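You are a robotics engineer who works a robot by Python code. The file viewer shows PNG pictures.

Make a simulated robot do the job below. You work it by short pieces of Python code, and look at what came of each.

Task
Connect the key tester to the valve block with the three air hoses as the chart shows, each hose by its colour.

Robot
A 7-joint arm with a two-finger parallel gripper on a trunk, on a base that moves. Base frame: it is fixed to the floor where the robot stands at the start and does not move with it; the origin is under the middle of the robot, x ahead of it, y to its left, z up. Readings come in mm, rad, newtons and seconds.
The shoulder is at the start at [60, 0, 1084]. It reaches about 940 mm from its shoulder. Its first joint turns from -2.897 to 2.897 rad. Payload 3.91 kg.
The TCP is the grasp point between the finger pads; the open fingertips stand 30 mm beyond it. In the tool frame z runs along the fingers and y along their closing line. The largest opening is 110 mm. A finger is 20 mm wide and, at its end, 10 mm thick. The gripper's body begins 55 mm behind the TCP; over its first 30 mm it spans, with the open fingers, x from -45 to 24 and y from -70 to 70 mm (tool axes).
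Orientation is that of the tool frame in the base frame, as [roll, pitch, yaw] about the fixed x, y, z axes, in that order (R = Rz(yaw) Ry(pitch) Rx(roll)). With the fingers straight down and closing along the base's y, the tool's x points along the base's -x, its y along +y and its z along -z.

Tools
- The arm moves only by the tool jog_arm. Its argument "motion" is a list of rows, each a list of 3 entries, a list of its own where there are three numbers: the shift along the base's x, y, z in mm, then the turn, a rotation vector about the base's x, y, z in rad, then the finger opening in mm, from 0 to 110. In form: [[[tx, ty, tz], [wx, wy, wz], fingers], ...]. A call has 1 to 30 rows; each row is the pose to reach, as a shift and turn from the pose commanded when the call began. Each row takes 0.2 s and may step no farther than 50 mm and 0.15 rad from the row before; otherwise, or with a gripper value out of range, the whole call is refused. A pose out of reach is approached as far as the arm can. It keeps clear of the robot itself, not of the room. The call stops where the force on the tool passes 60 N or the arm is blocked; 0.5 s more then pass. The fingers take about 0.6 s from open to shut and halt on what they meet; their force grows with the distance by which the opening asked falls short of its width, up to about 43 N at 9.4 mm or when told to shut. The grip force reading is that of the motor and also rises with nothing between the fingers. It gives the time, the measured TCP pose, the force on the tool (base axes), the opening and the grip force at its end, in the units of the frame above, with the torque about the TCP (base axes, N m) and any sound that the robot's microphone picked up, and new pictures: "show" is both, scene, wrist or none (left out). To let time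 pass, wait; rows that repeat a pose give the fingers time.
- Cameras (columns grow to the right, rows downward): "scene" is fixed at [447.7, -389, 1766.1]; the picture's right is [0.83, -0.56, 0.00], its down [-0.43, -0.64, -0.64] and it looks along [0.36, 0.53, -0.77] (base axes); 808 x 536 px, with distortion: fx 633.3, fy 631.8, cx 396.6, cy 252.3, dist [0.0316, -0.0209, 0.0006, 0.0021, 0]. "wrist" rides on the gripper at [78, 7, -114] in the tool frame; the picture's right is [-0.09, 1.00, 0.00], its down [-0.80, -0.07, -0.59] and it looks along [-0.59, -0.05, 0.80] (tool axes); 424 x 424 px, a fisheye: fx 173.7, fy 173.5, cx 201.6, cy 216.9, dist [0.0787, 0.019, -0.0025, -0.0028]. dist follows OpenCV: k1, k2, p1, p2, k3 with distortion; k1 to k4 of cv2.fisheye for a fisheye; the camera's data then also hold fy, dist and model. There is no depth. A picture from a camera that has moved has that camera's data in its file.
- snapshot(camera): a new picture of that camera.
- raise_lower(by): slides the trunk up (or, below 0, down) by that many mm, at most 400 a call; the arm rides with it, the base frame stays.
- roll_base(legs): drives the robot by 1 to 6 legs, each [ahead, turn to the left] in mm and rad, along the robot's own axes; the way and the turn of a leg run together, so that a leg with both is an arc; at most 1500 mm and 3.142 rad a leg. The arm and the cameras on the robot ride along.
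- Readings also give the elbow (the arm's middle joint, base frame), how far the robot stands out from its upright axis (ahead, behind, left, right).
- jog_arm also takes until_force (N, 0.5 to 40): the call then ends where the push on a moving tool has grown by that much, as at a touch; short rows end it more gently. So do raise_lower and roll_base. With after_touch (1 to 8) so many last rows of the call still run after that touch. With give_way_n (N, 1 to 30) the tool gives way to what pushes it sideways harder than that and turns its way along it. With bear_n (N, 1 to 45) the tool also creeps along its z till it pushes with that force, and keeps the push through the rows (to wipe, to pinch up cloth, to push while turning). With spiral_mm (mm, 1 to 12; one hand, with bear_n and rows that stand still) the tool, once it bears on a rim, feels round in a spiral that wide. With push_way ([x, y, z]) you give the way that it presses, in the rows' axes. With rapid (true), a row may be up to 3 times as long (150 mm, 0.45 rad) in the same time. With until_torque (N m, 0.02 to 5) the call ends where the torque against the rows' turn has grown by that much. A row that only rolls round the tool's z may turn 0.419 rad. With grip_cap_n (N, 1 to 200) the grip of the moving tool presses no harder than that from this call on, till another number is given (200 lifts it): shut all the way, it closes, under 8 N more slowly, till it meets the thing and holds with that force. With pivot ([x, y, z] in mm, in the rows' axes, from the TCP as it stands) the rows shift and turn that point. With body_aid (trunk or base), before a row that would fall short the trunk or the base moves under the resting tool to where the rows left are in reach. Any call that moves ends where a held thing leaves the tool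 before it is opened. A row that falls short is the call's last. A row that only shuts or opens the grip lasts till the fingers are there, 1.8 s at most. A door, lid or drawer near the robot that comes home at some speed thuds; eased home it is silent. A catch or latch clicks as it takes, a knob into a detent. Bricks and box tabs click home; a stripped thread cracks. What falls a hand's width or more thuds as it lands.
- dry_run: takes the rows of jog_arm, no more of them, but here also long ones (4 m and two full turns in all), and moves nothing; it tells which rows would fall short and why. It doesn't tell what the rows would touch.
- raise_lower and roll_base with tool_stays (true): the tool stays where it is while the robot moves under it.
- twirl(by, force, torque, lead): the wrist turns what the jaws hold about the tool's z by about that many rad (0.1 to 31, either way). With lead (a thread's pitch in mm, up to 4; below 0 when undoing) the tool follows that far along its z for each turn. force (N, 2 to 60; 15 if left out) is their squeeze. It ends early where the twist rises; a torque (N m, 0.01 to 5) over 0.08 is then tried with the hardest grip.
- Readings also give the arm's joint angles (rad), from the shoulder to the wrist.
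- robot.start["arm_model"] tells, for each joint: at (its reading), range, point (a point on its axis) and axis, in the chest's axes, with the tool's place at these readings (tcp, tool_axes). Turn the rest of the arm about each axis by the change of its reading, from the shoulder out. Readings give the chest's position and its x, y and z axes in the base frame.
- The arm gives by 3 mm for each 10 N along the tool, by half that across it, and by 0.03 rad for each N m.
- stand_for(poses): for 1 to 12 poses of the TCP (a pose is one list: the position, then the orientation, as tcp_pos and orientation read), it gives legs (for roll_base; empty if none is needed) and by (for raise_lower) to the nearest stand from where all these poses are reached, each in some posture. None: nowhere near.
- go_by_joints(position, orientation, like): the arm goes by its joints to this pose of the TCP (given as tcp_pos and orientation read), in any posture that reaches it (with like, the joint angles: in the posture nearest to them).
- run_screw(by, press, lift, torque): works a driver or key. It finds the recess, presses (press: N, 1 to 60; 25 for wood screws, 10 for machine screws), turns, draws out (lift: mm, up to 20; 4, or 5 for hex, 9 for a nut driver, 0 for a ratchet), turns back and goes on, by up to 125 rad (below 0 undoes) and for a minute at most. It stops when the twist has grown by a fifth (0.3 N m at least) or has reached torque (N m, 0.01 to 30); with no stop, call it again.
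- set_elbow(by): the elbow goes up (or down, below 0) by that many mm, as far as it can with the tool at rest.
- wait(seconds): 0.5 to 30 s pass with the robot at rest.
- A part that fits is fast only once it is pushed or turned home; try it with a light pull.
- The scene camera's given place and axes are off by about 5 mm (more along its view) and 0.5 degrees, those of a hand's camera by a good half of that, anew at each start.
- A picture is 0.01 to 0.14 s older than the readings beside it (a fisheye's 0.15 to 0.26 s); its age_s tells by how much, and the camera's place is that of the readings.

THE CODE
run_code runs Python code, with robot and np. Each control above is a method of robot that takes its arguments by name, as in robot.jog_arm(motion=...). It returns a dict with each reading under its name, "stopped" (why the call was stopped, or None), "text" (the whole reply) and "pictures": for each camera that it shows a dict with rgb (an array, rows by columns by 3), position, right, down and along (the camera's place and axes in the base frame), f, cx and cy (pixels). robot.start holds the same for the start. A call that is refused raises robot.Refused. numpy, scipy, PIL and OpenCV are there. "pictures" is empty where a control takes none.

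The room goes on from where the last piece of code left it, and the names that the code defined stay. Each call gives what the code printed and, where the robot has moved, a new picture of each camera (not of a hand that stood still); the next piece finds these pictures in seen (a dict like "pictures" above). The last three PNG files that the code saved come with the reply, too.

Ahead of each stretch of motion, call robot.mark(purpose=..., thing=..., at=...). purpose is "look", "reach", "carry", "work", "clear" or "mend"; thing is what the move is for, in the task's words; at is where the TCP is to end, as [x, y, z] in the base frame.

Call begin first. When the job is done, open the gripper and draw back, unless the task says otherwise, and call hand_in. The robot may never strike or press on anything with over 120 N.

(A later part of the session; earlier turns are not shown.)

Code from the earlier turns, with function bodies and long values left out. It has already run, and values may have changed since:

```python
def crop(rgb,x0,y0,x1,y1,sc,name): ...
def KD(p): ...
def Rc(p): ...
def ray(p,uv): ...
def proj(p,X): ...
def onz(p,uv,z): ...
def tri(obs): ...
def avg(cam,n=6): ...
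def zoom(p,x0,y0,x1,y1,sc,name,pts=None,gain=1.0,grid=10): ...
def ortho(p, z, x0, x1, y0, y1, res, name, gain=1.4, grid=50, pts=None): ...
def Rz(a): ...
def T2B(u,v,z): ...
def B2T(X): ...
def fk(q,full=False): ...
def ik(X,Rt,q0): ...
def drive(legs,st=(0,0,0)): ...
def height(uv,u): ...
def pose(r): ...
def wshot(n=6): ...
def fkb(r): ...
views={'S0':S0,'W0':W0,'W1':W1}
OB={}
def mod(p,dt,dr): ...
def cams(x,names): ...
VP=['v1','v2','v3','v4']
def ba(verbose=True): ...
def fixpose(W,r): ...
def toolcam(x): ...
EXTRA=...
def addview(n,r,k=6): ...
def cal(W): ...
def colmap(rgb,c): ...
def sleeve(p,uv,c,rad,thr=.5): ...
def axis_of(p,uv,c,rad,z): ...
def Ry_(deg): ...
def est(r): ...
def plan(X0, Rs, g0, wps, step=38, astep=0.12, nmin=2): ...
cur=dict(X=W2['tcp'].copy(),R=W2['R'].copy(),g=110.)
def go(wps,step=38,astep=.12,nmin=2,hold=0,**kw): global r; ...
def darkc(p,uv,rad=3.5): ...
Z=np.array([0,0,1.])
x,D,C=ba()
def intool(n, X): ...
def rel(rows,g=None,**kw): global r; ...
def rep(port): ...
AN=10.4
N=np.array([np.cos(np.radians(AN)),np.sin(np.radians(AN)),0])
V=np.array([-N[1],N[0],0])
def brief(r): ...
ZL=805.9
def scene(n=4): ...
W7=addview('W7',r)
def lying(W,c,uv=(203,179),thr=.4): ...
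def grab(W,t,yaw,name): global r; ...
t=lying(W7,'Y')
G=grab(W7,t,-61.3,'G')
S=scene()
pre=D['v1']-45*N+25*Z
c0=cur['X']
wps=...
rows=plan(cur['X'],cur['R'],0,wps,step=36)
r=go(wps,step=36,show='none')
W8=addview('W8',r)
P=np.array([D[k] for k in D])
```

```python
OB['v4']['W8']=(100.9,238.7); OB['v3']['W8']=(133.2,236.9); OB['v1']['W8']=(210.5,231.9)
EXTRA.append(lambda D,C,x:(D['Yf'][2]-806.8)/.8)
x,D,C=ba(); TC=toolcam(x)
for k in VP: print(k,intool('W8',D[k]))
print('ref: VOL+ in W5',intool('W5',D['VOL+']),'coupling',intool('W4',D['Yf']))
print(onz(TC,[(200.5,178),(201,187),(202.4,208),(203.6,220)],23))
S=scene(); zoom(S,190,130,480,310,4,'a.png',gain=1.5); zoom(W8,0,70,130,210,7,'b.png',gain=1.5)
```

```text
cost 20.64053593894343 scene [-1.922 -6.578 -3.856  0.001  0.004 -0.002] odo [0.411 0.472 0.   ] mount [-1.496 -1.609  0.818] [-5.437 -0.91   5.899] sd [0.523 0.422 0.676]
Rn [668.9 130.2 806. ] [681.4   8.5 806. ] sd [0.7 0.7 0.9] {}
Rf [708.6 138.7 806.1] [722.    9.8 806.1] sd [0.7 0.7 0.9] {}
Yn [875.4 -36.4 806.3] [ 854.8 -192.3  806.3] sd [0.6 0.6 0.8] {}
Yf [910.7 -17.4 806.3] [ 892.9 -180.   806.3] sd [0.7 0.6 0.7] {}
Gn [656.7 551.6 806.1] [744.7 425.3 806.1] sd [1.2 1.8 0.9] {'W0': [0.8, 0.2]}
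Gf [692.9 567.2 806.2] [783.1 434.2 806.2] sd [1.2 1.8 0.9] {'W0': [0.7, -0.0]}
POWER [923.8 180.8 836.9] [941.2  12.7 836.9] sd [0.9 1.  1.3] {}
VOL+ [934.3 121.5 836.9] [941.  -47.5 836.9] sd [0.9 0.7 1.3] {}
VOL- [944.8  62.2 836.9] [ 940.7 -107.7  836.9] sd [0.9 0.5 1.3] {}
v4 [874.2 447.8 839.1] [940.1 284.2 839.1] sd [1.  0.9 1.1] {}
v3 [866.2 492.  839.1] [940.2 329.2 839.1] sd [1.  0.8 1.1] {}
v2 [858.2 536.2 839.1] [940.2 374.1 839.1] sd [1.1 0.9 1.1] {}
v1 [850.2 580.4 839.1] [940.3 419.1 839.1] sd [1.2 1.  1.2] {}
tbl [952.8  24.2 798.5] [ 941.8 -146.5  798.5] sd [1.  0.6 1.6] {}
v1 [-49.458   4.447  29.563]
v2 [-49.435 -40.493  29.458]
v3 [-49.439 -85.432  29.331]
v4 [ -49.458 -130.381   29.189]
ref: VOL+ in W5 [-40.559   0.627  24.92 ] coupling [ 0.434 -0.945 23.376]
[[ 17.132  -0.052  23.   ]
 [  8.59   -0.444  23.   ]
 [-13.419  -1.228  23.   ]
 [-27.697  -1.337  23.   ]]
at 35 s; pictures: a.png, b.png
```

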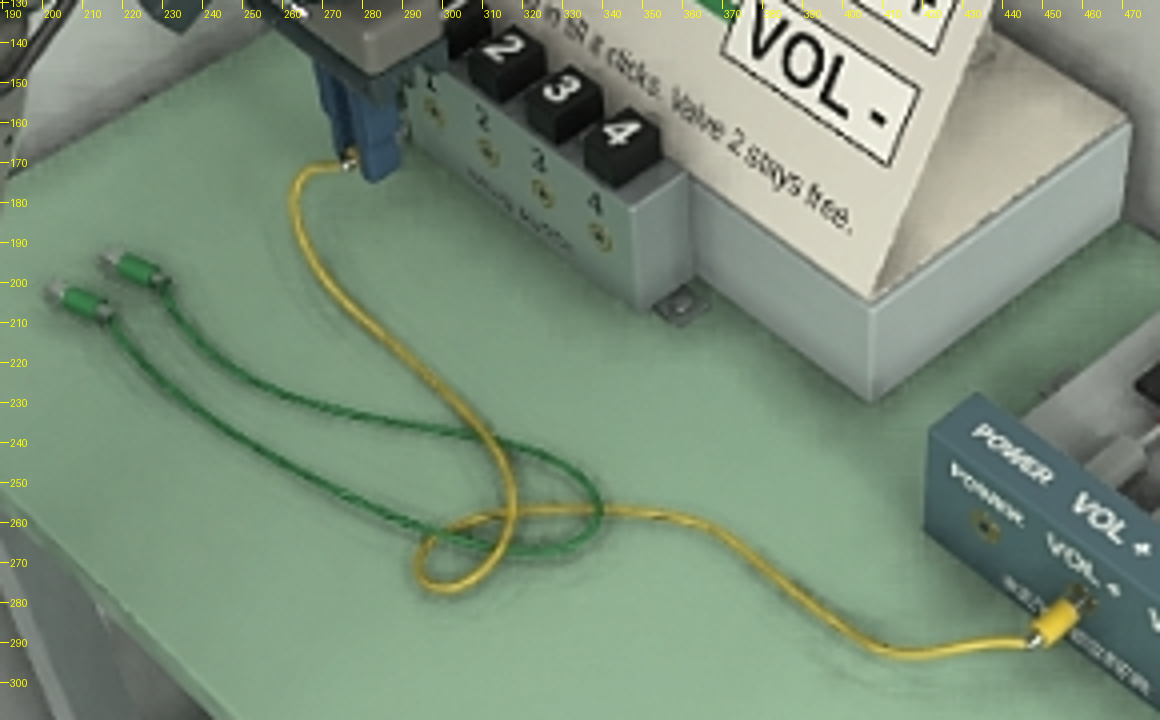

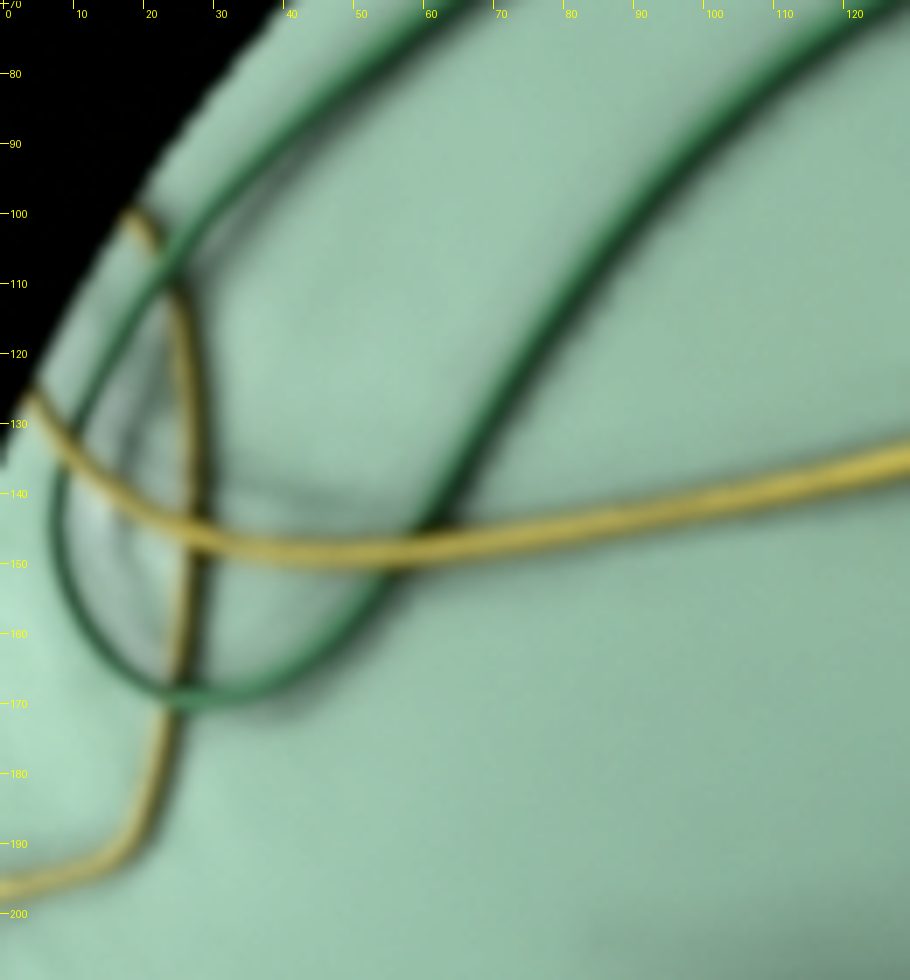

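```python
AN=10.3; N=np.array([np.cos(np.radians(AN)),np.sin(np.radians(AN)),0]); V=np.array([-N[1],N[0],0])
off=4.7*V-5.4*Z
r=rel([.6*off+6*N,off+12*N,off+14.5*N],show='none'); rep('v1')
W9=addview('W9',r); P=np.array([D[k] for k in D]); zoom(W9,70,160,260,250,6,'a.png',gain=1.5,pts=proj(cal(W9),P))
for k in VP:
    pr=proj(cal(W9),D[k]); print(k,pr,darkc(W9,pr,3.5))
```

```text
clock: 35.8 | tcp_pos: [815.6, 574.5, 860.3] | orientation: [3.138, -0.005, -2.963] | force: [0.4, 0.6, -0.6] | wrist_torque: [0.0, -0.01, -0.04] | grip_width: 11.5 | grasp_force: 42.3
tcp-port N,V,Z [-35.    0.3  22.4] force N,V,Z [ 0.5  0.5 -0.6]
tcp [815.6 574.5 860.3] [816.3 574.3 858.6] [815.9 574.5 862.7]
v1 [205.626 226.333] [206.027 225.204]
v2 [162.163 229.575] [162.676 228.506]
v3 [123.084 232.26 ] [123.674 231.205]
v4 [ 89.997 234.361] [ 90.72  233.277]
at 36 s; pictures: scene, wrist, a.png
```

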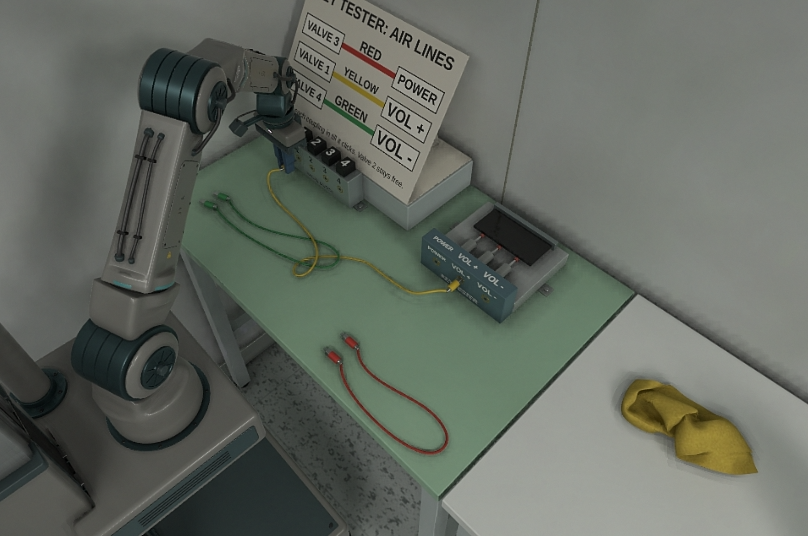

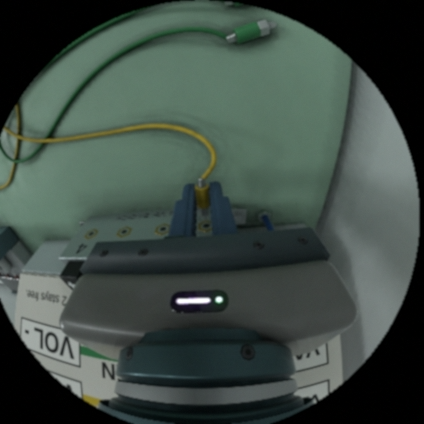

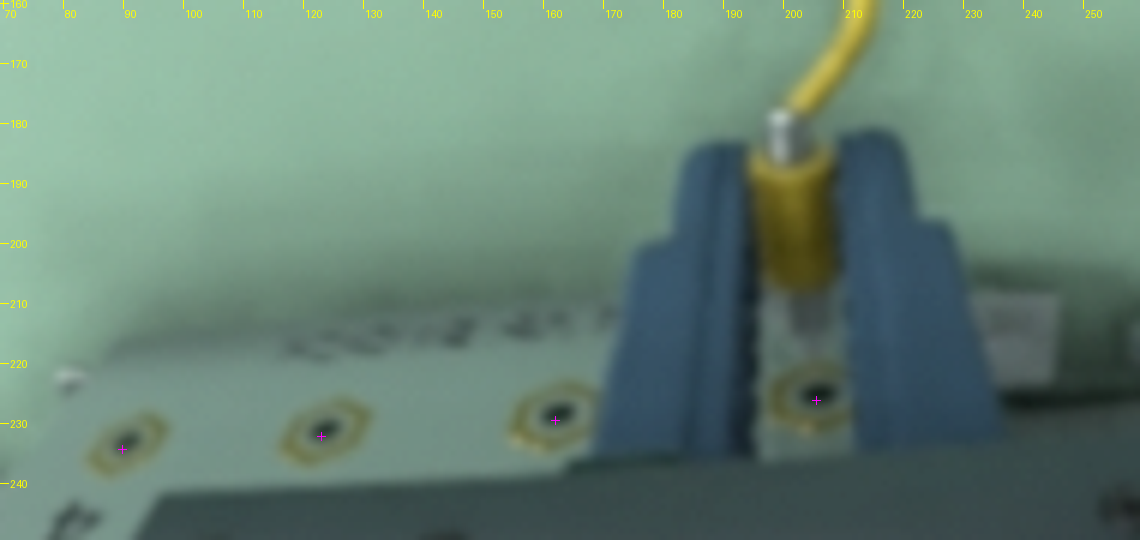

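```python
for k in VP: OB[k]['W9']=tuple(darkc(W9,proj(cal(W9),D[k]),3.5))
x,D,C=ba(); TC=toolcam(x)
for k in VP: print(k,intool('W9',D[k]),intool('W8',D[k]))
print('ref: VOL+ in W5',intool('W5',D['VOL+']),'coupling',intool('W4',D['Yf']))
print(r['text'])
```

```text
cost 21.40099227886413 scene [-1.951 -6.483 -3.69   0.     0.004 -0.001] odo [0.695 0.447 0.   ] mount [-1.522 -1.576  0.792] [-4.9   -0.701  5.253] sd [0.523 0.409 0.673]
Rn [668.8 130.  806. ] [681.3   8.4 806. ] sd [0.7 0.7 0.9] {}
Rf [708.5 138.5 806.1] [721.9   9.6 806.1] sd [0.7 0.7 0.9] {}
Yn [875.4 -36.4 806.2] [ 854.8 -192.4  806.2] sd [0.6 0.6 0.8] {}
Yf [910.7 -17.4 806.3] [ 892.9 -180.   806.3] sd [0.7 0.6 0.7] {}
Gn [656.3 551.2 806.1] [744.3 425.  806.1] sd [1.1 1.7 0.9] {'W0': [0.9, 0.2]}
Gf [692.4 566.8 806.2] [782.6 433.9 806.2] sd [1.1 1.8 0.9] {'W0': [0.7, 0.0]}
POWER [923.6 180.7 836.9] [941.1  12.7 836.9] sd [0.9 1.  1.3] {}
VOL+ [934.2 121.5 836.9] [940.9 -47.5 836.9] sd [0.9 0.7 1.3] {}
VOL- [944.8  62.2 836.9] [ 940.7 -107.7  836.9] sd [0.9 0.5 1.3] {}
v4 [874.  448.1 838.5] [940.  284.6 838.5] sd [0.8 0.8 1. ] {}
v3 [866.  492.3 838.5] [940.  329.5 838.5] sd [0.9 0.7 1. ] {}
v2 [857.9 536.5 838.6] [940.  374.4 838.6] sd [0.9 0.6 1.1] {}
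v1 [849.9 580.7 838.6] [940.1 419.3 838.6] sd [1.  0.7 1.1] {}
tbl [952.8  24.3 798.5] [ 941.8 -146.5  798.5] sd [1.  0.6 1.6] {}
v1 [-34.221   0.585  22.541] [-49.439   4.464  29.586]
v2 [-34.288 -44.344  22.538] [-49.459 -40.465  29.478]
v3 [-34.379 -89.266  22.517] [-49.503 -85.386  29.351]
v4 [ -34.483 -134.191   22.487] [ -49.56  -130.311   29.216]
ref: VOL+ in W5 [-40.522   0.655  24.88 ] coupling [ 0.423 -0.949 23.374]
clock: 35.8
tcp_pos: [815.6, 574.5, 860.3]
orientation: [3.138, -0.005, -2.963]
force: [0.4, 0.6, -0.6]
wrist_torque: [0.0, -0.01, -0.04]
grip_width: 11.5
grasp_force: 42.3
joint angles: [-0.358, 0.642, 0.255, 1.595, -0.182, 0.929, 0.648]
elbow: [608.9, 355.0, 1249.4]
joints allow a turn about the tool's z of: [3.142, -4.189]
trunk travel left (down, up): [-409.0, 201.0]
robot x, y, heading: [328.3, 211.4, 0.153]
stands out: [597.0, 250.0, 340.0, 258.0]
chest position: [329.2, 211.6, 965.1]
chest axes: [[0.9883, 0.1527, -0.0001], [-0.1527, 0.9883, -0.0001], [0.0001, 0.0002, 1.0]]
at 36 s; pictures: none, as the robot has not moved
```

```python
robot.mark(purpose='work',thing='yellow hose into valve 1',at=(D['v1']-18*N+24*Z).round().tolist())
off=0.7*V+1.0*Z
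r=rel([off+d*N for d in (3,7,11,14,17,19.5,22,24,26,28)],until_force=23,show='none'); rep('v1')
```

```text
clock: 38.9 | tcp_pos: [832.8, 578.6, 862.3] | orientation: [3.136, -0.014, -2.958] | force: [-8.4, -0.4, 2.6] | wrist_torque: [0.05, 0.04, -0.01] | grip_width: 11.5 | grasp_force: 42.7 | heard: snap | stopped in row 10: the force on the tool changed by as much as was asked; the commanded pose now lies on the row's line, as far along as the tool got
tcp-port N,V,Z [-17.7   0.7  24.6] force N,V,Z [-8.3  1.1  2.6]
at 39 s; pictures: scene, wrist
```

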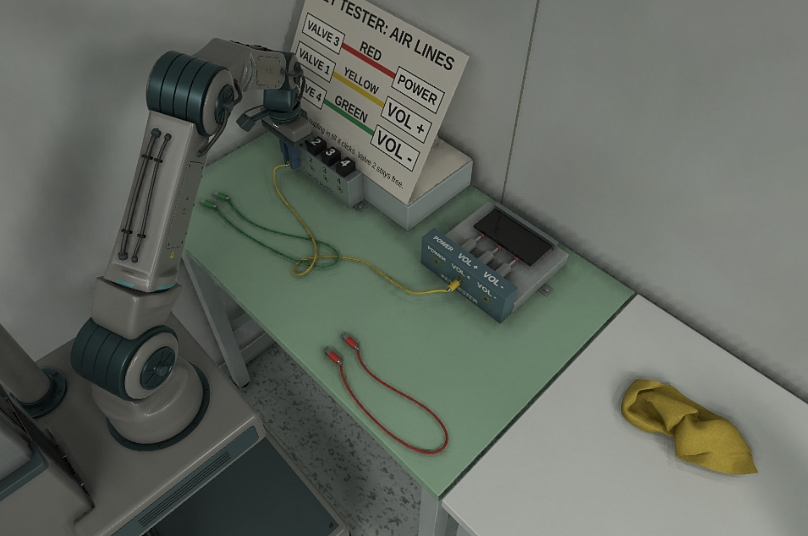

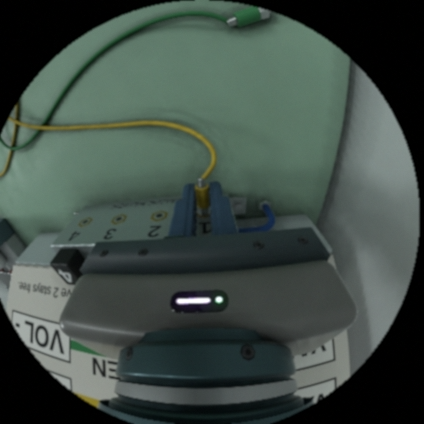

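```python
robot.mark(purpose='work',thing='yellow hose in valve 1, light pull',at=(est(r)[0]-2*N).round().tolist())
r=rel([-3*N,-6*N],show='none'); rep('v1')
S=scene(6); ortho(S,806,600,900,250,700,0.4,'a.png',gain=1.6,grid=20)
```

```text
clock: 39.6 | tcp_pos: [832.4, 578.3, 861.9] | orientation: [3.134, 0.004, -2.957] | force: [7.1, 7.0, -2.8] | wrist_torque: [0.09, -0.11, 0.09] | grip_width: 11.5 | grasp_force: 42.8
tcp-port N,V,Z [-18.5   0.2  22.8] force N,V,Z [ 8.2  5.6 -2.8]
at 40 s; pictures: scene, wrist, a.png
```

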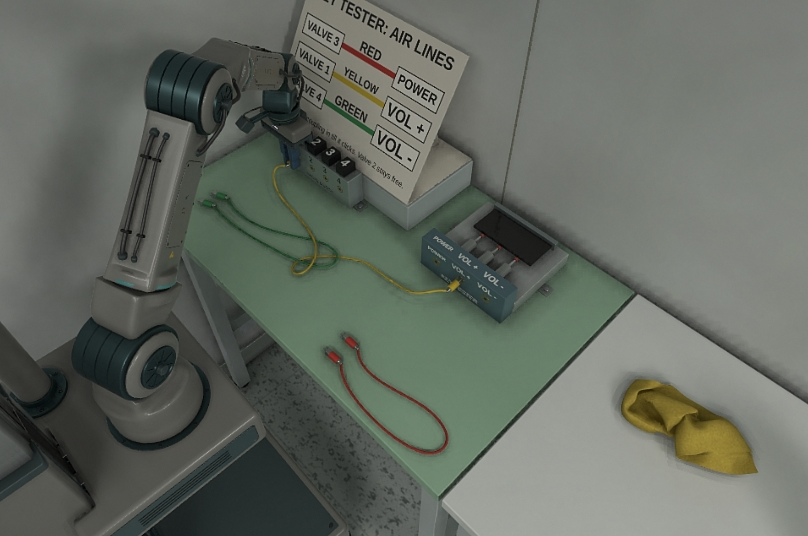

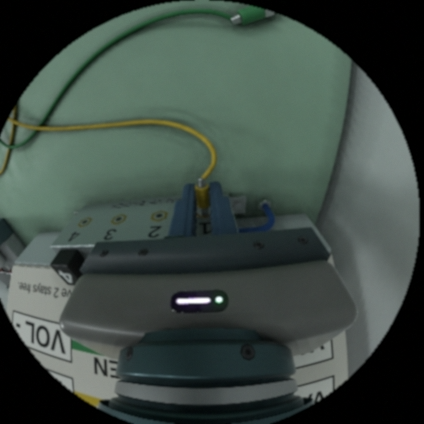

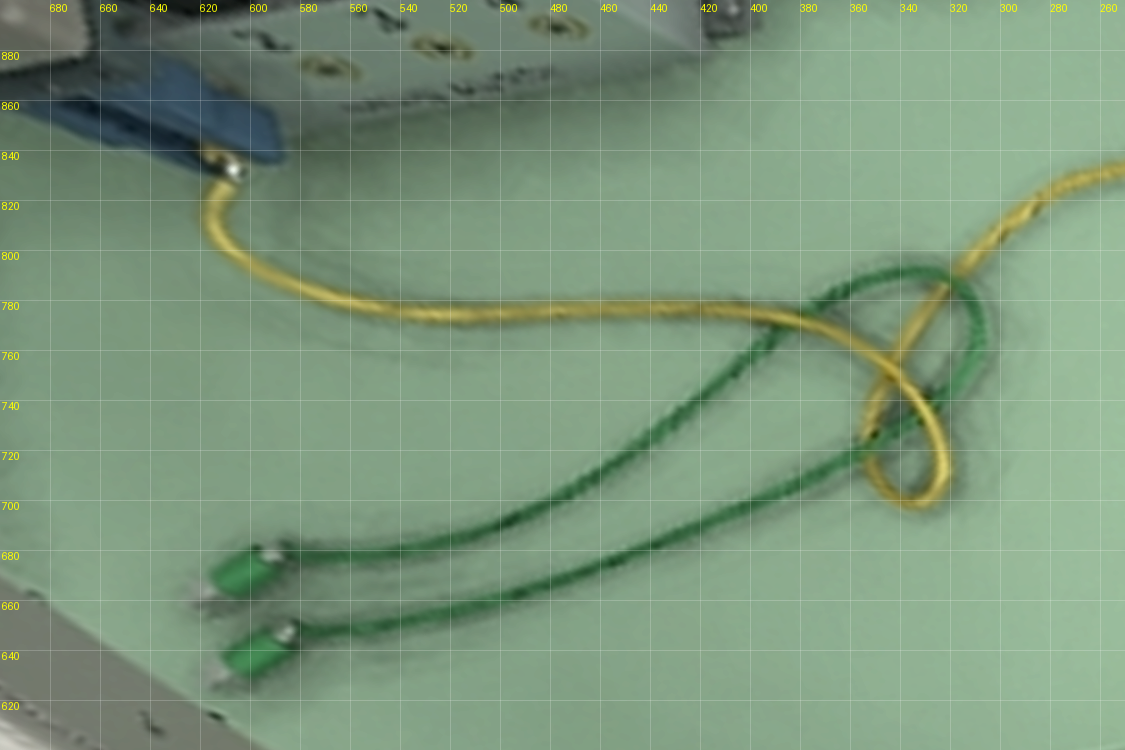

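```python
def gsc(S,xy):
    c,_=sleeve(S,proj(S,np.r_[xy,ZL]),'G',10); return onz(S,c,ZL)
ZL=806.3
Gf=gsc(S,(672,602)); Gn=gsc(S,(640,597)); print(Gf,Gn)
F=np.array(r['force']); cur['X']=est(r)[0]-0.35*np.r_[F[:2],0]
robot.mark(purpose='clear',thing='yellow hose in valve 1',at=(cur['X']-10*N+35*Z).round().tolist())
r=rel([0*N],g=30,show='none'); cur['X']=est(r)[0]
robot.mark(purpose='reach',thing='green hose, first coupling',at=[Gf[0].round(),Gf[1].round(),831])
c0=cur['X']
r=go([(c0-8*N+32*Z,Ry_(AN),30),(c0-75*N+8*V+42*Z,Ry_(55),28),(np.r_[Gf[:2],866],Ry_(120),25)],astep=.125,show='none')
W=addview('W',r); del views['W']
zoom(W,165,140,255,215,11,'a.png',gain=1.6,grid=5)
t=lying(W,'G')
```

```text
[670.538 603.02  806.3  ] [638.059 597.609 806.3  ]
clock: 41.6 | tcp_pos: [832.5, 578.5, 861.8] | orientation: [3.134, 0.006, -2.956] | force: [0.4, 0.8, -0.6] | mean force: [-0.05, 0.06, -0.25] | wrist_torque: [0.0, 0.0, 0.0] | grip_width: 30.5 | grasp_force: 0.1
clock: 46.8 | tcp_pos: [666.6, 601.3, 865.9] | orientation: [3.139, -0.005, -1.048] | force: [-0.4, -0.4, 0.6] | wrist_torque: [-0.01, -0.01, -0.02] | grip_width: 25.5 | grasp_force: 0.0
23 rows; cmd [670.5 603.  866. ] est [666.2 602.  866.1]
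tcp [666.6 601.3 865.9] [665.8 602.  864.4] [665.8 602.7 866.3]
sleeve px [198.511 179.279] tool [-0.089 -4.187 59.207]
at 47 s; pictures: scene, wrist, a.png
```

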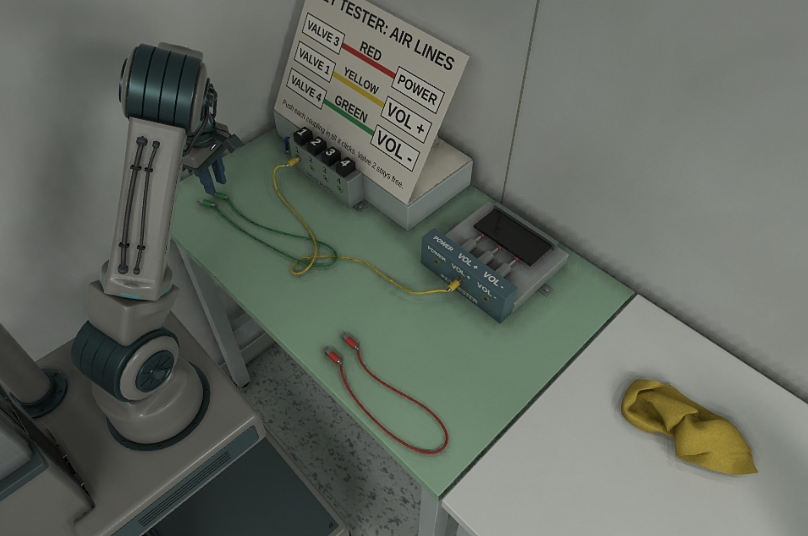

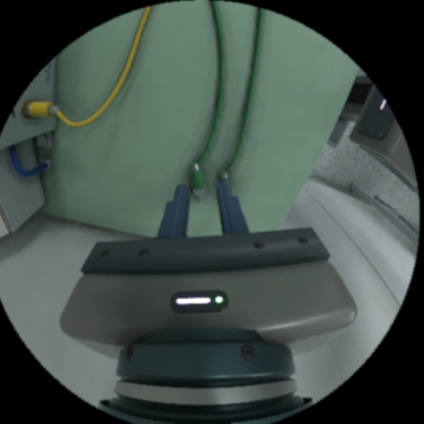

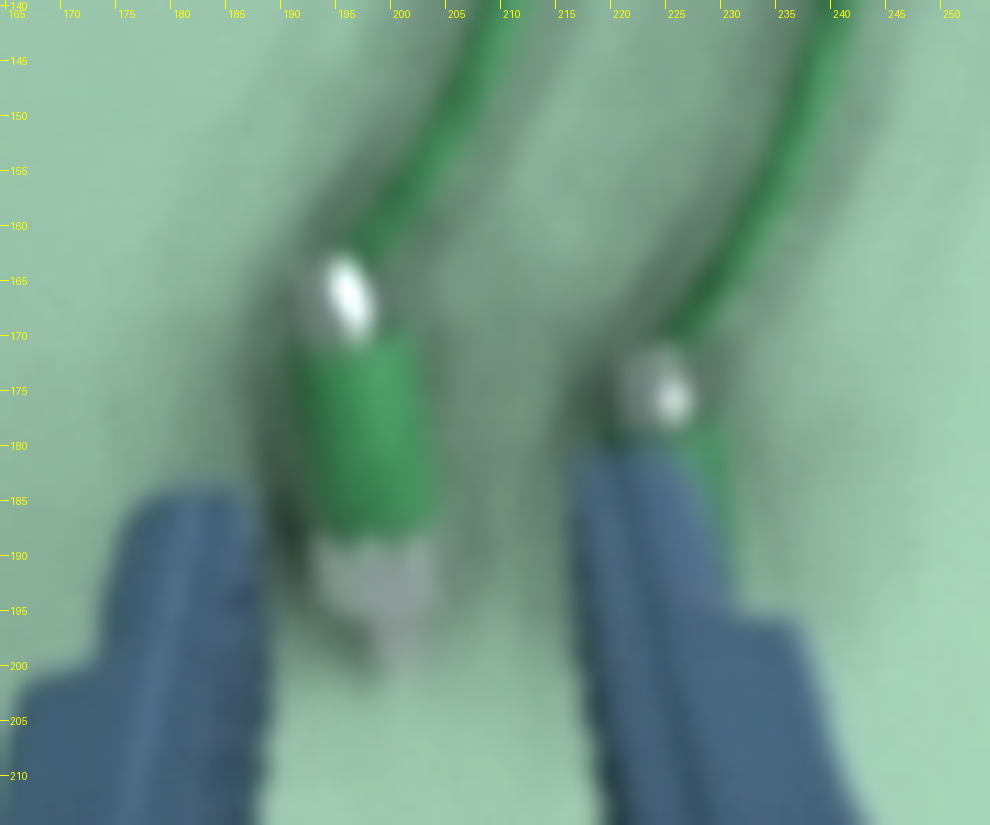

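```python
def tl(W,px): return (onz(cal(W),px,ZL)-W['tcp'])@W['R']
Q=tl(W,[(195.3,163),(197.6,179.3),(200.4,200),(224,171.5)]); print(Q)
dy=np.degrees(np.arctan2(Q[2,1]-Q[0,1],Q[0,0]-Q[2,0])); print(dy)
def grab(W,t,yaw,zg=830.8,back=0.):
    global r
    g=cur['X']+W['R']@np.array([t[0]+0.3,t[1]+back,0]); g[2]=cur['X'][2]+zg-W['tcp'][2]
    m=g.copy(); m[2]+=16
    r=go([(m,Ry_(yaw),cur['g']),(g,Ry_(yaw),cur['g'])],step=15,until_force=5,show='none')
    if r['stopped']: return None
    r=rel([W['R']@np.array([0,-back,0])]*(2 if back else 1),g=0,show='none'); G=addview('G',r); del views['G']; return G
G=grab(W,Q[1],120+dy*.8,back=-2.)
if G: zoom(G,165,150,250,245,10,'a.png',gain=1.8,grid=5)
```

```text
[[ 18.503  -5.588  59.285]
 [ -0.017  -5.164  59.207]
 [-26.166  -4.694  59.095]
 [  6.463  23.49   59.253]]
1.1462543642970684
clock: 48.6 | tcp_pos: [672.2, 604.1, 831.4] | orientation: [3.139, -0.005, -1.032] | force: [-0.2, 0.2, 0.1] | wrist_torque: [0.0, 0.0, 0.0] | grip_width: 25.5 | grasp_force: 0.1
3 rows; cmd [672.3 604.1 831.4] est [672.3 604.1 831.4]
clock: 49.1 | tcp_pos: [671.5, 604.0, 830.4] | orientation: [3.139, -0.005, -1.032] | force: [-0.6, 0.6, 0.2] | wrist_torque: [0.01, -0.06, 0.0] | grip_width: 11.5 | grasp_force: 42.7
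tcp [671.5 604.  830.4] [671.9 604.1 829.9] [671.5 603.6 831.2]
at 49 s; pictures: scene, wrist, a.png
```

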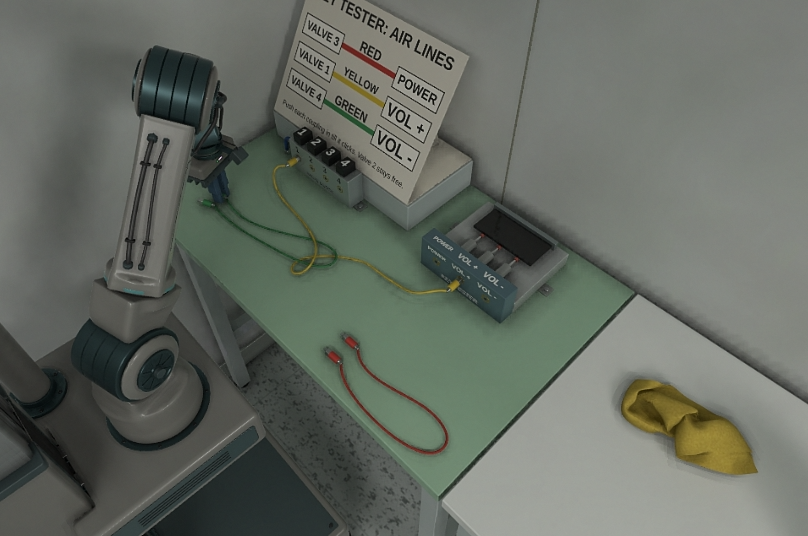

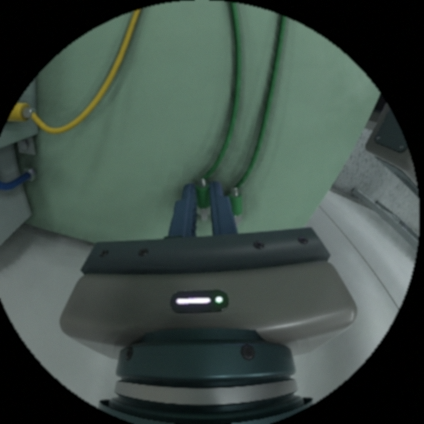

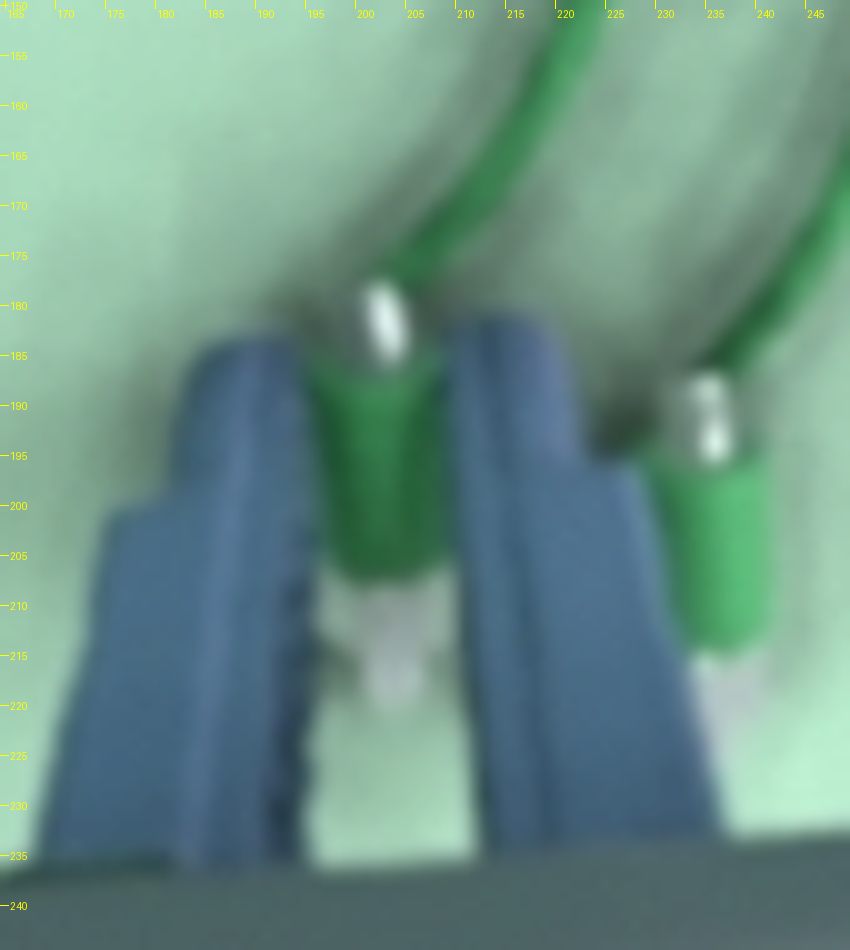

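```python
def look_port(port,grp,name):
    global x,D,C,TC
    W=addview(name,r)
    for k in grp:
        pr=proj(cal(W),D[k]); c=darkc(W,pr,3.5); ok=np.linalg.norm(c-pr)<3.5 and c[1]<240-(c[0]-100)*0.05-2.5
        print(k,pr,c,ok)
        if ok: OB[k][name]=tuple(c)
    x,D,C=ba(False); TC=toolcam(x); t=intool(name,D[port]); print(port,'in tool',t,'D',D[port])
    zoom(W,110,160,310,250,5.5,'a.png',gain=1.6,pts=proj(C[name],np.array([D[k] for k in grp]))); return t
pre=D['v4']-38*N+24*Z
robot.mark(purpose='carry',thing='green hose to valve 4',at=(pre+20*N).round().tolist())
c0=cur['X']
r=go([(c0+[4,-3,35],Ry_(113),0),(T2B(820,385,895),Ry_(60),0),(pre-22*N+6*V+8*Z,Ry_(AN+6),0),(pre,Ry_(AN),0)],step=30,astep=.125,show='none')
t=look_port('v4',['v4','v3','v2'],'W10')
```

```text
clock: 53.4 | tcp_pos: [837.4, 439.4, 863.9] | orientation: [-3.141, 0.007, -2.963] | force: [0.7, 0.1, -0.6] | wrist_torque: [-0.01, -0.02, -0.01] | grip_width: 11.5 | grasp_force: 43.0
19 rows; cmd [836.6 441.3 862.5] est [837.5 440.3 863.2]
tcp [837.4 439.4 863.9] [837.6 440.  861.4] [837.5 441.2 862.5]
v4 [206.95  226.193] [205.967 226.016] True
v3 [250.227 222.802] [249.213 223.102] True
v2 [290.409 219.396] [289.593 220.126] True
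v4 in tool [-37.397   0.364  24.595] D [874.198 447.641 838.317]
at 53 s; pictures: scene, wrist, a.png
```

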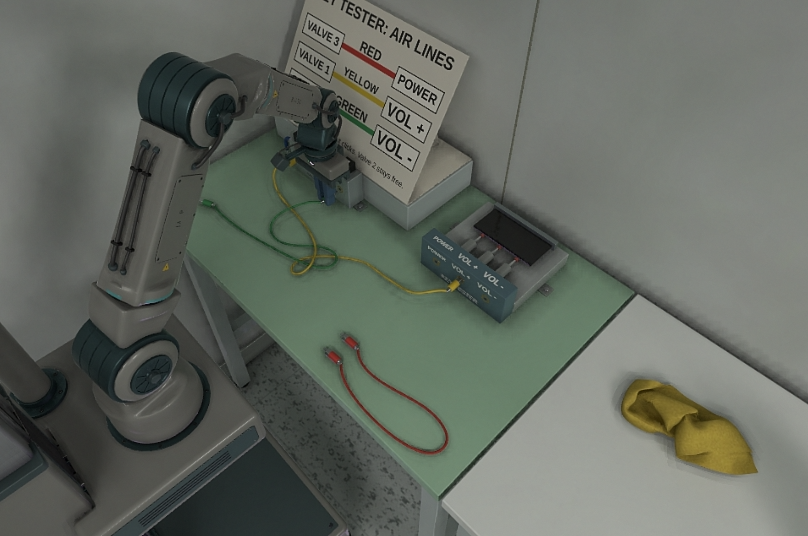

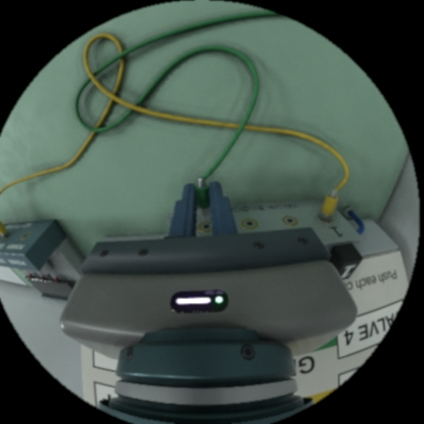

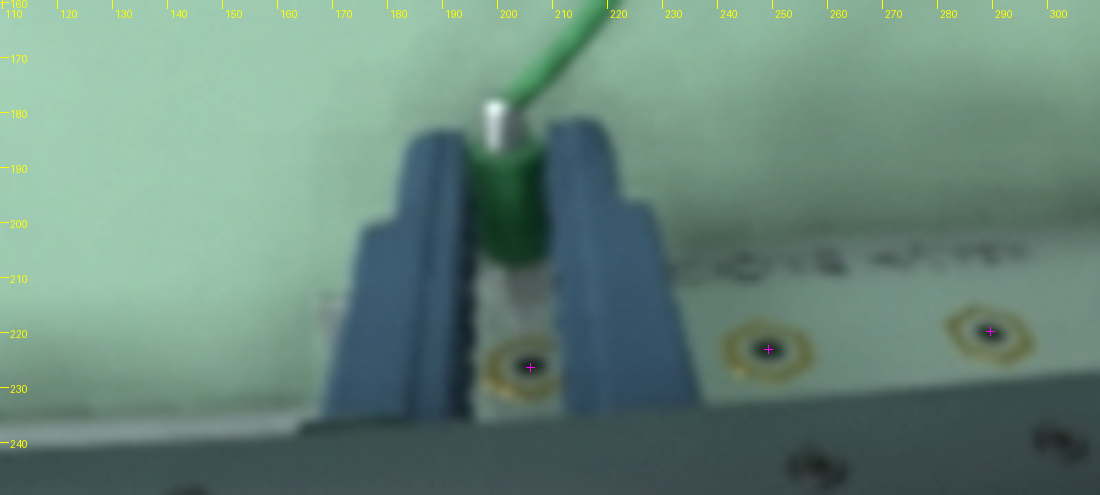

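```python
def push(port,t,what,seat=18.3,zt=24.0):
    robot.mark(purpose='work',thing=what+' into '+NAMES[port],at=(D[port]-18*N+24*Z).round().tolist())
    off=(t[1]+0.4)*V-(t[2]-zt)*Z; L=-t[0]-seat
    ds=list(np.linspace(3.5,L,5))+[L+d for d in (3,6,8.5,11,13,15)]
    rel([off+d*N for d in ds],until_force=22,show='none'); rep(port)
    if 'snap' in str(r.get('heard','')) or 'click' in str(r.get('heard','')):
        robot.mark(purpose='work',thing=what+' in '+NAMES[port]+', light pull',at=(D[port]-20*N+24*Z).round().tolist())
        f=-np.array(r['force'])@N; b=0.4*(max(f,0)+7)
        rel([-b/2*N,-b*N],show='none'); rep(port)
NAMES={'v1':'valve 1','v3':'valve 3','v4':'valve 4','POWER':'POWER','VOL-':'VOL -'}
push('v4',t,'green hose')
S=scene(6); ortho(S,806,580,920,250,700,0.4,'a.png',gain=1.6,grid=20)
```

```text
clock: 55.7 | tcp_pos: [853.9, 445.2, 863.7] | orientation: [-3.137, -0.004, -2.963] | force: [-5.6, -1.2, 4.0] | wrist_torque: [-0.03, 0.11, -0.01] | grip_width: 11.5 | grasp_force: 43.5 | heard: snap | stopped in row 9: the force on the tool changed by as much as was asked; the commanded pose now lies on the row's line, as far along as the tool got
tcp-port N,V,Z [-20.1   1.6  25.5] force N,V,Z [-5.7 -0.2  4. ]
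clock: 56.3 | tcp_pos: [853.9, 445.0, 862.3] | orientation: [-3.141, 0.012, -2.963] | force: [5.2, 1.4, 1.2] | wrist_torque: [0.05, -0.11, 0.0] | grip_width: 11.5 | grasp_force: 43.0
tcp-port N,V,Z [-20.1   1.2  24.5] force N,V,Z [5.4 0.4 1.2]
at 56 s; pictures: scene, wrist, a.png
```

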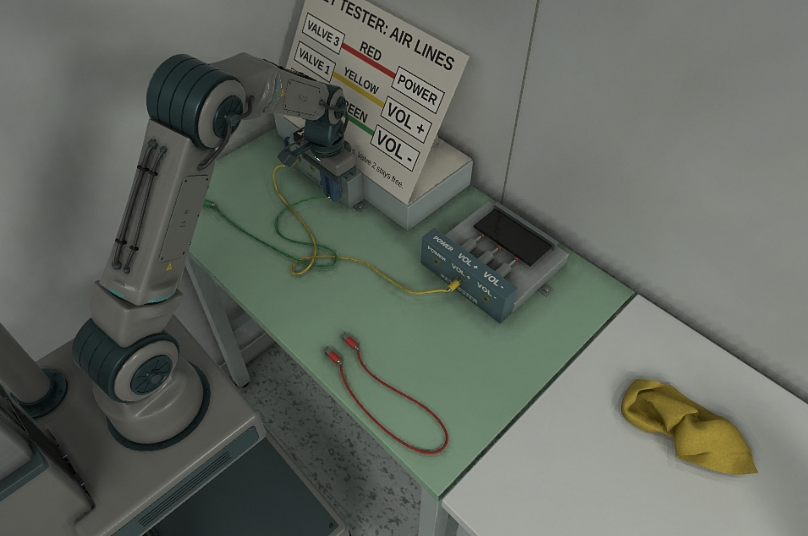

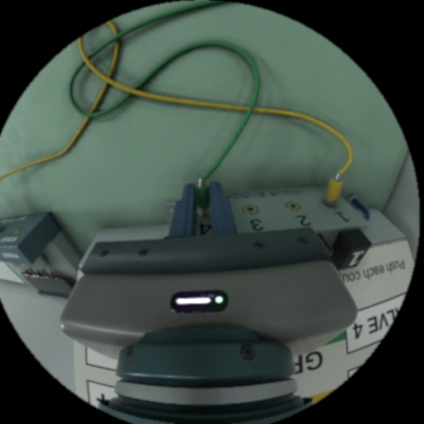

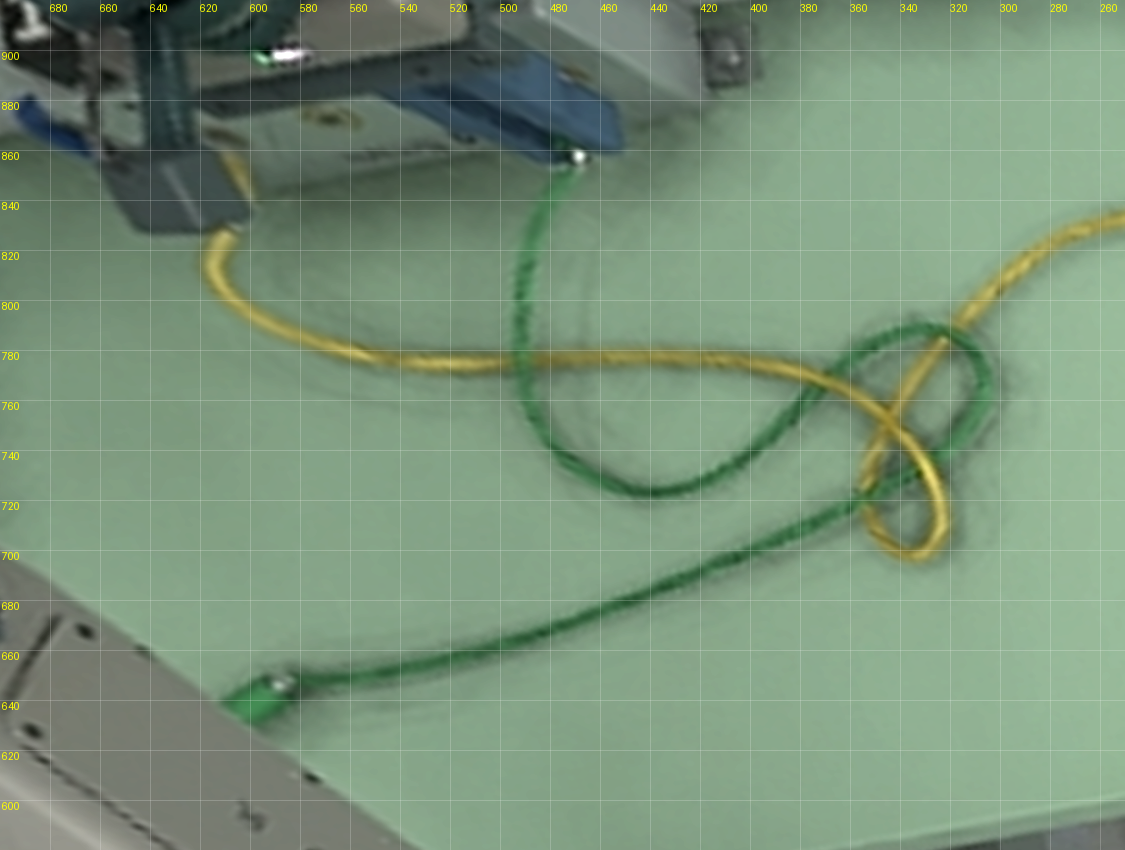

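```python
W=addview('W',r); del views['W']; zoom(W,170,165,360,245,6,'b.png',gain=2.0,pts=proj(cal(W),np.array([D[k] for k in VP])))
print([darkc(W,proj(cal(W),D[k]),3.5)-proj(cal(W),D[k]) for k in('v3','v2')])
def release(what,g=30):
    F=np.array(r['force']); X=est(r)[0]-0.4*np.r_[F[:2],0]
    robot.mark(purpose='clear',thing=what,at=(X-10*N+35*Z).round().tolist())
    rel([0*N],g=g,show='none'); cur['X']=X
release('green hose in valve 4')
robot.mark(purpose='reach',thing='green hose, second coupling',at=[Gn[0].round(),Gn[1].round(),831])
c0=cur['X']
r=go([(c0-8*N+32*Z,Ry_(AN),30),(c0-100*N+55*V+42*Z,Ry_(58),31),(np.r_[Gn[:2],866],Ry_(120),32)],astep=.125,show='none')
W=addview('W',r); del views['W']
zoom(W,165,140,255,215,11,'a.png',gain=1.6,grid=5)
t=lying(W,'G')
```

```text
tcp [853.9 445.  862.3] [853.5 445.3 862.8] [854.5 445.4 863.2]
[array([ 0.642, -0.425]), array([ 0.562, -0.479])]
clock: 57.3 | tcp_pos: [853.8, 445.5, 862.2] | orientation: [-3.141, 0.014, -2.963] | force: [0.0, -0.1, 0.4] | mean force: [0.16, -0.58, 0.09] | wrist_torque: [-0.02, 0.01, 0.0] | grip_width: 30.6 | grasp_force: 0.0
clock: 62.5 | tcp_pos: [638.1, 597.6, 865.4] | orientation: [3.141, 0.002, -1.047] | force: [0.0, 0.7, -0.3] | wrist_torque: [0.03, 0.02, 0.0] | grip_width: 31.5 | grasp_force: 0.0
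23 rows; cmd [638.1 597.6 866. ] est [637.9 598.  865.3]
tcp [638.1 597.6 865.4] [638.2 600.1 862.5] [637.7 598.3 865.3]
sleeve px [201.477 180.314] tool [-1.12  -0.936 58.094]
at 63 s; pictures: scene, wrist, b.png, a.png
```

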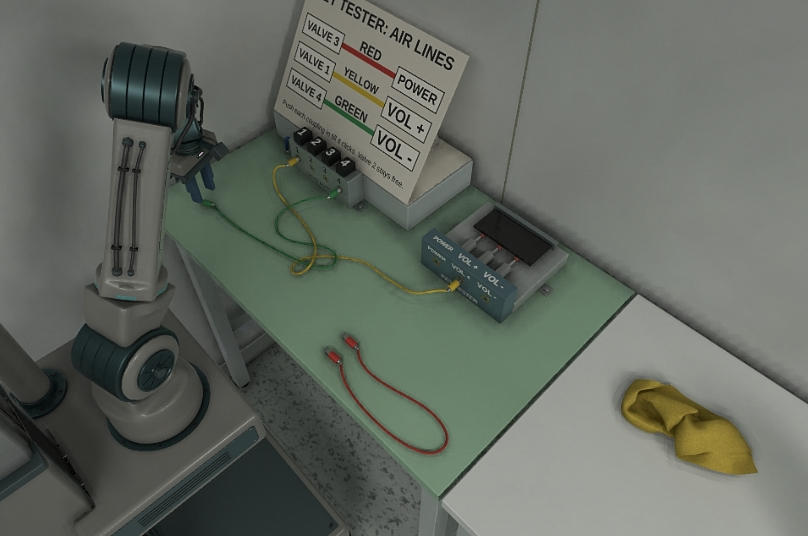

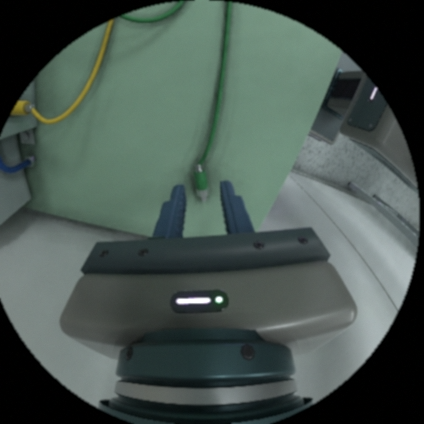

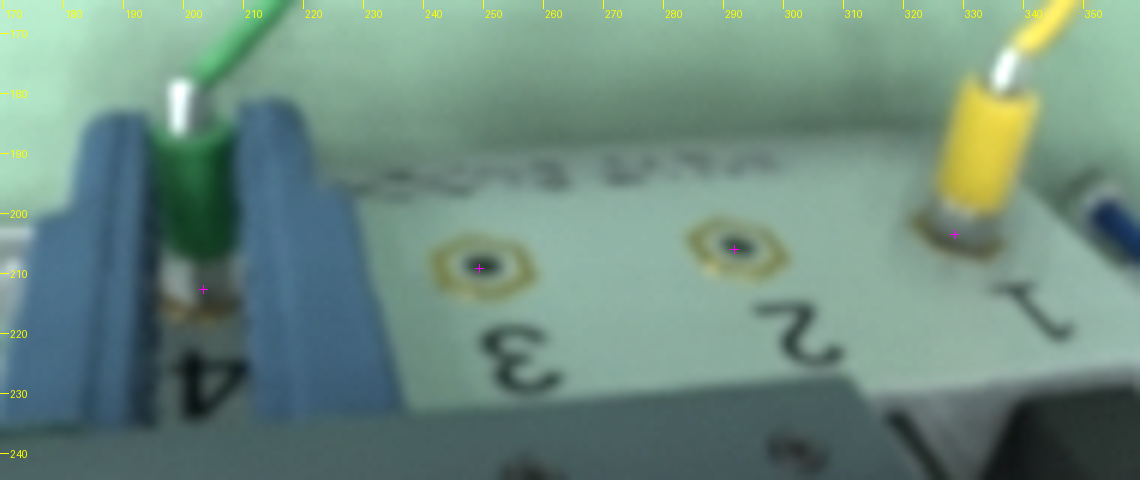

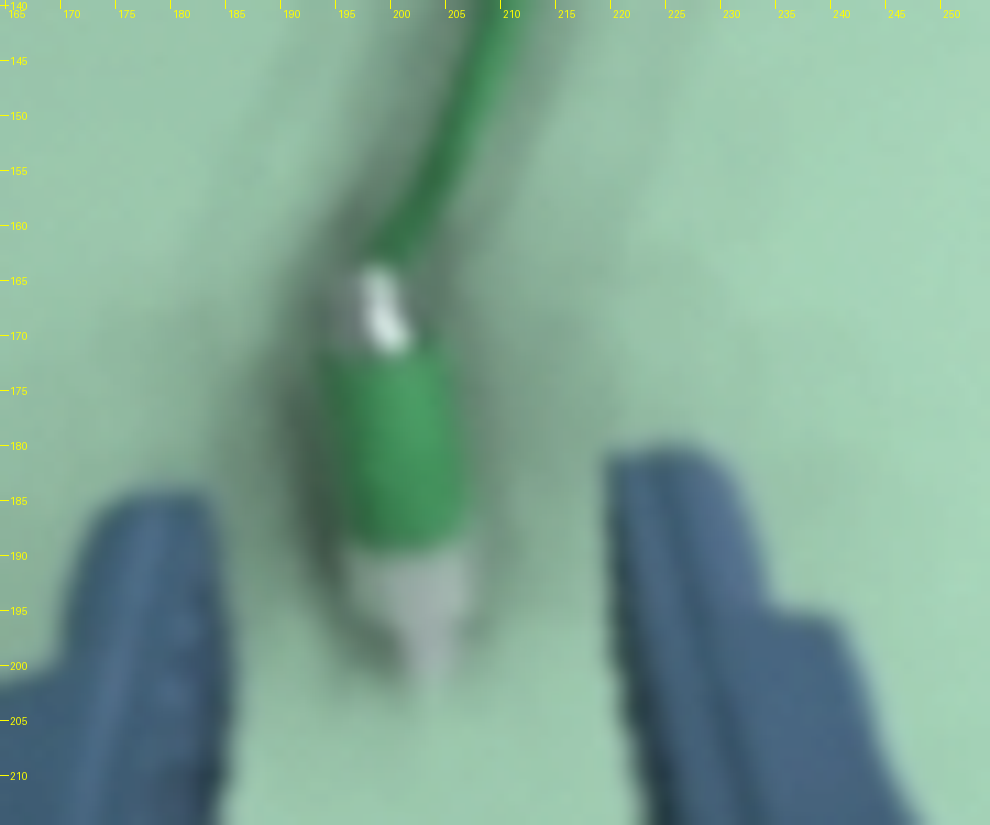

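```python
Q=tl(W,[(198.2,164),(200.7,180.3),(203.8,201)]); print(Q)
dy=np.degrees(np.arctan2(Q[2,1]-Q[0,1],Q[0,0]-Q[2,0])); print(dy)
G=grab(W,Q[1]+[0.7,0,0],120+dy*.8,zg=830.3)
if G:
    zoom(G,165,150,250,245,8,'a.png',gain=1.8,grid=5)
    c0=cur['X']; top=np.array([648,556,1165.])
    robot.mark(purpose='carry',thing='green hose, drawn out from under the yellow one, to VOL -',at=top.tolist())
    r=go([(c0+[0,3,60],Ry_(117),0),(np.array([638,585,1030.]),Ry_(95),0),(top,Ry_(70),0)],step=30,show='none')
    S=scene(4); zoom(S,150,60,480,330,3.5,'b.png',gain=1.5,grid=20)
```

```text
[[ 17.539  -2.535  58.046]
 [ -1.024  -1.763  58.095]
 [-27.326  -0.72   58.163]]
2.3162951765863458
clock: 64.4 | tcp_pos: [640.3, 599.5, 831.5] | orientation: [3.139, 0.001, -1.018] | force: [0.0, -0.2, 0.3] | wrist_torque: [-0.03, -0.02, -0.01] | grip_width: 31.5 | grasp_force: 0.1
3 rows; cmd [639.6 598.5 831.9] est [639.8 600.1 831.5]
clock: 64.9 | tcp_pos: [640.4, 599.8, 831.2] | orientation: [3.141, -0.001, -1.011] | force: [-0.3, 0.1, -0.2] | mean force: [0.26, -0.04, -0.4] | wrist_torque: [-0.03, -0.02, -0.02] | grip_width: 12.4 | grasp_force: 43.1
tcp [640.4 599.8 831.2] [639.9 599.9 830.6] [639.5 601.1 831.2]
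clock: 67.8 | tcp_pos: [647.8, 558.8, 1167.4] | orientation: [-3.14, 0.003, -1.916] | force: [0.4, 1.1, -1.0] | wrist_torque: [0.02, 0.0, 0.01] | grip_width: 12.4 | grasp_force: 42.7
12 rows; cmd [ 648.  556. 1165.] est [ 647.5  558.6 1167.5]
at 70 s; pictures: scene, wrist, a.png, b.png
```

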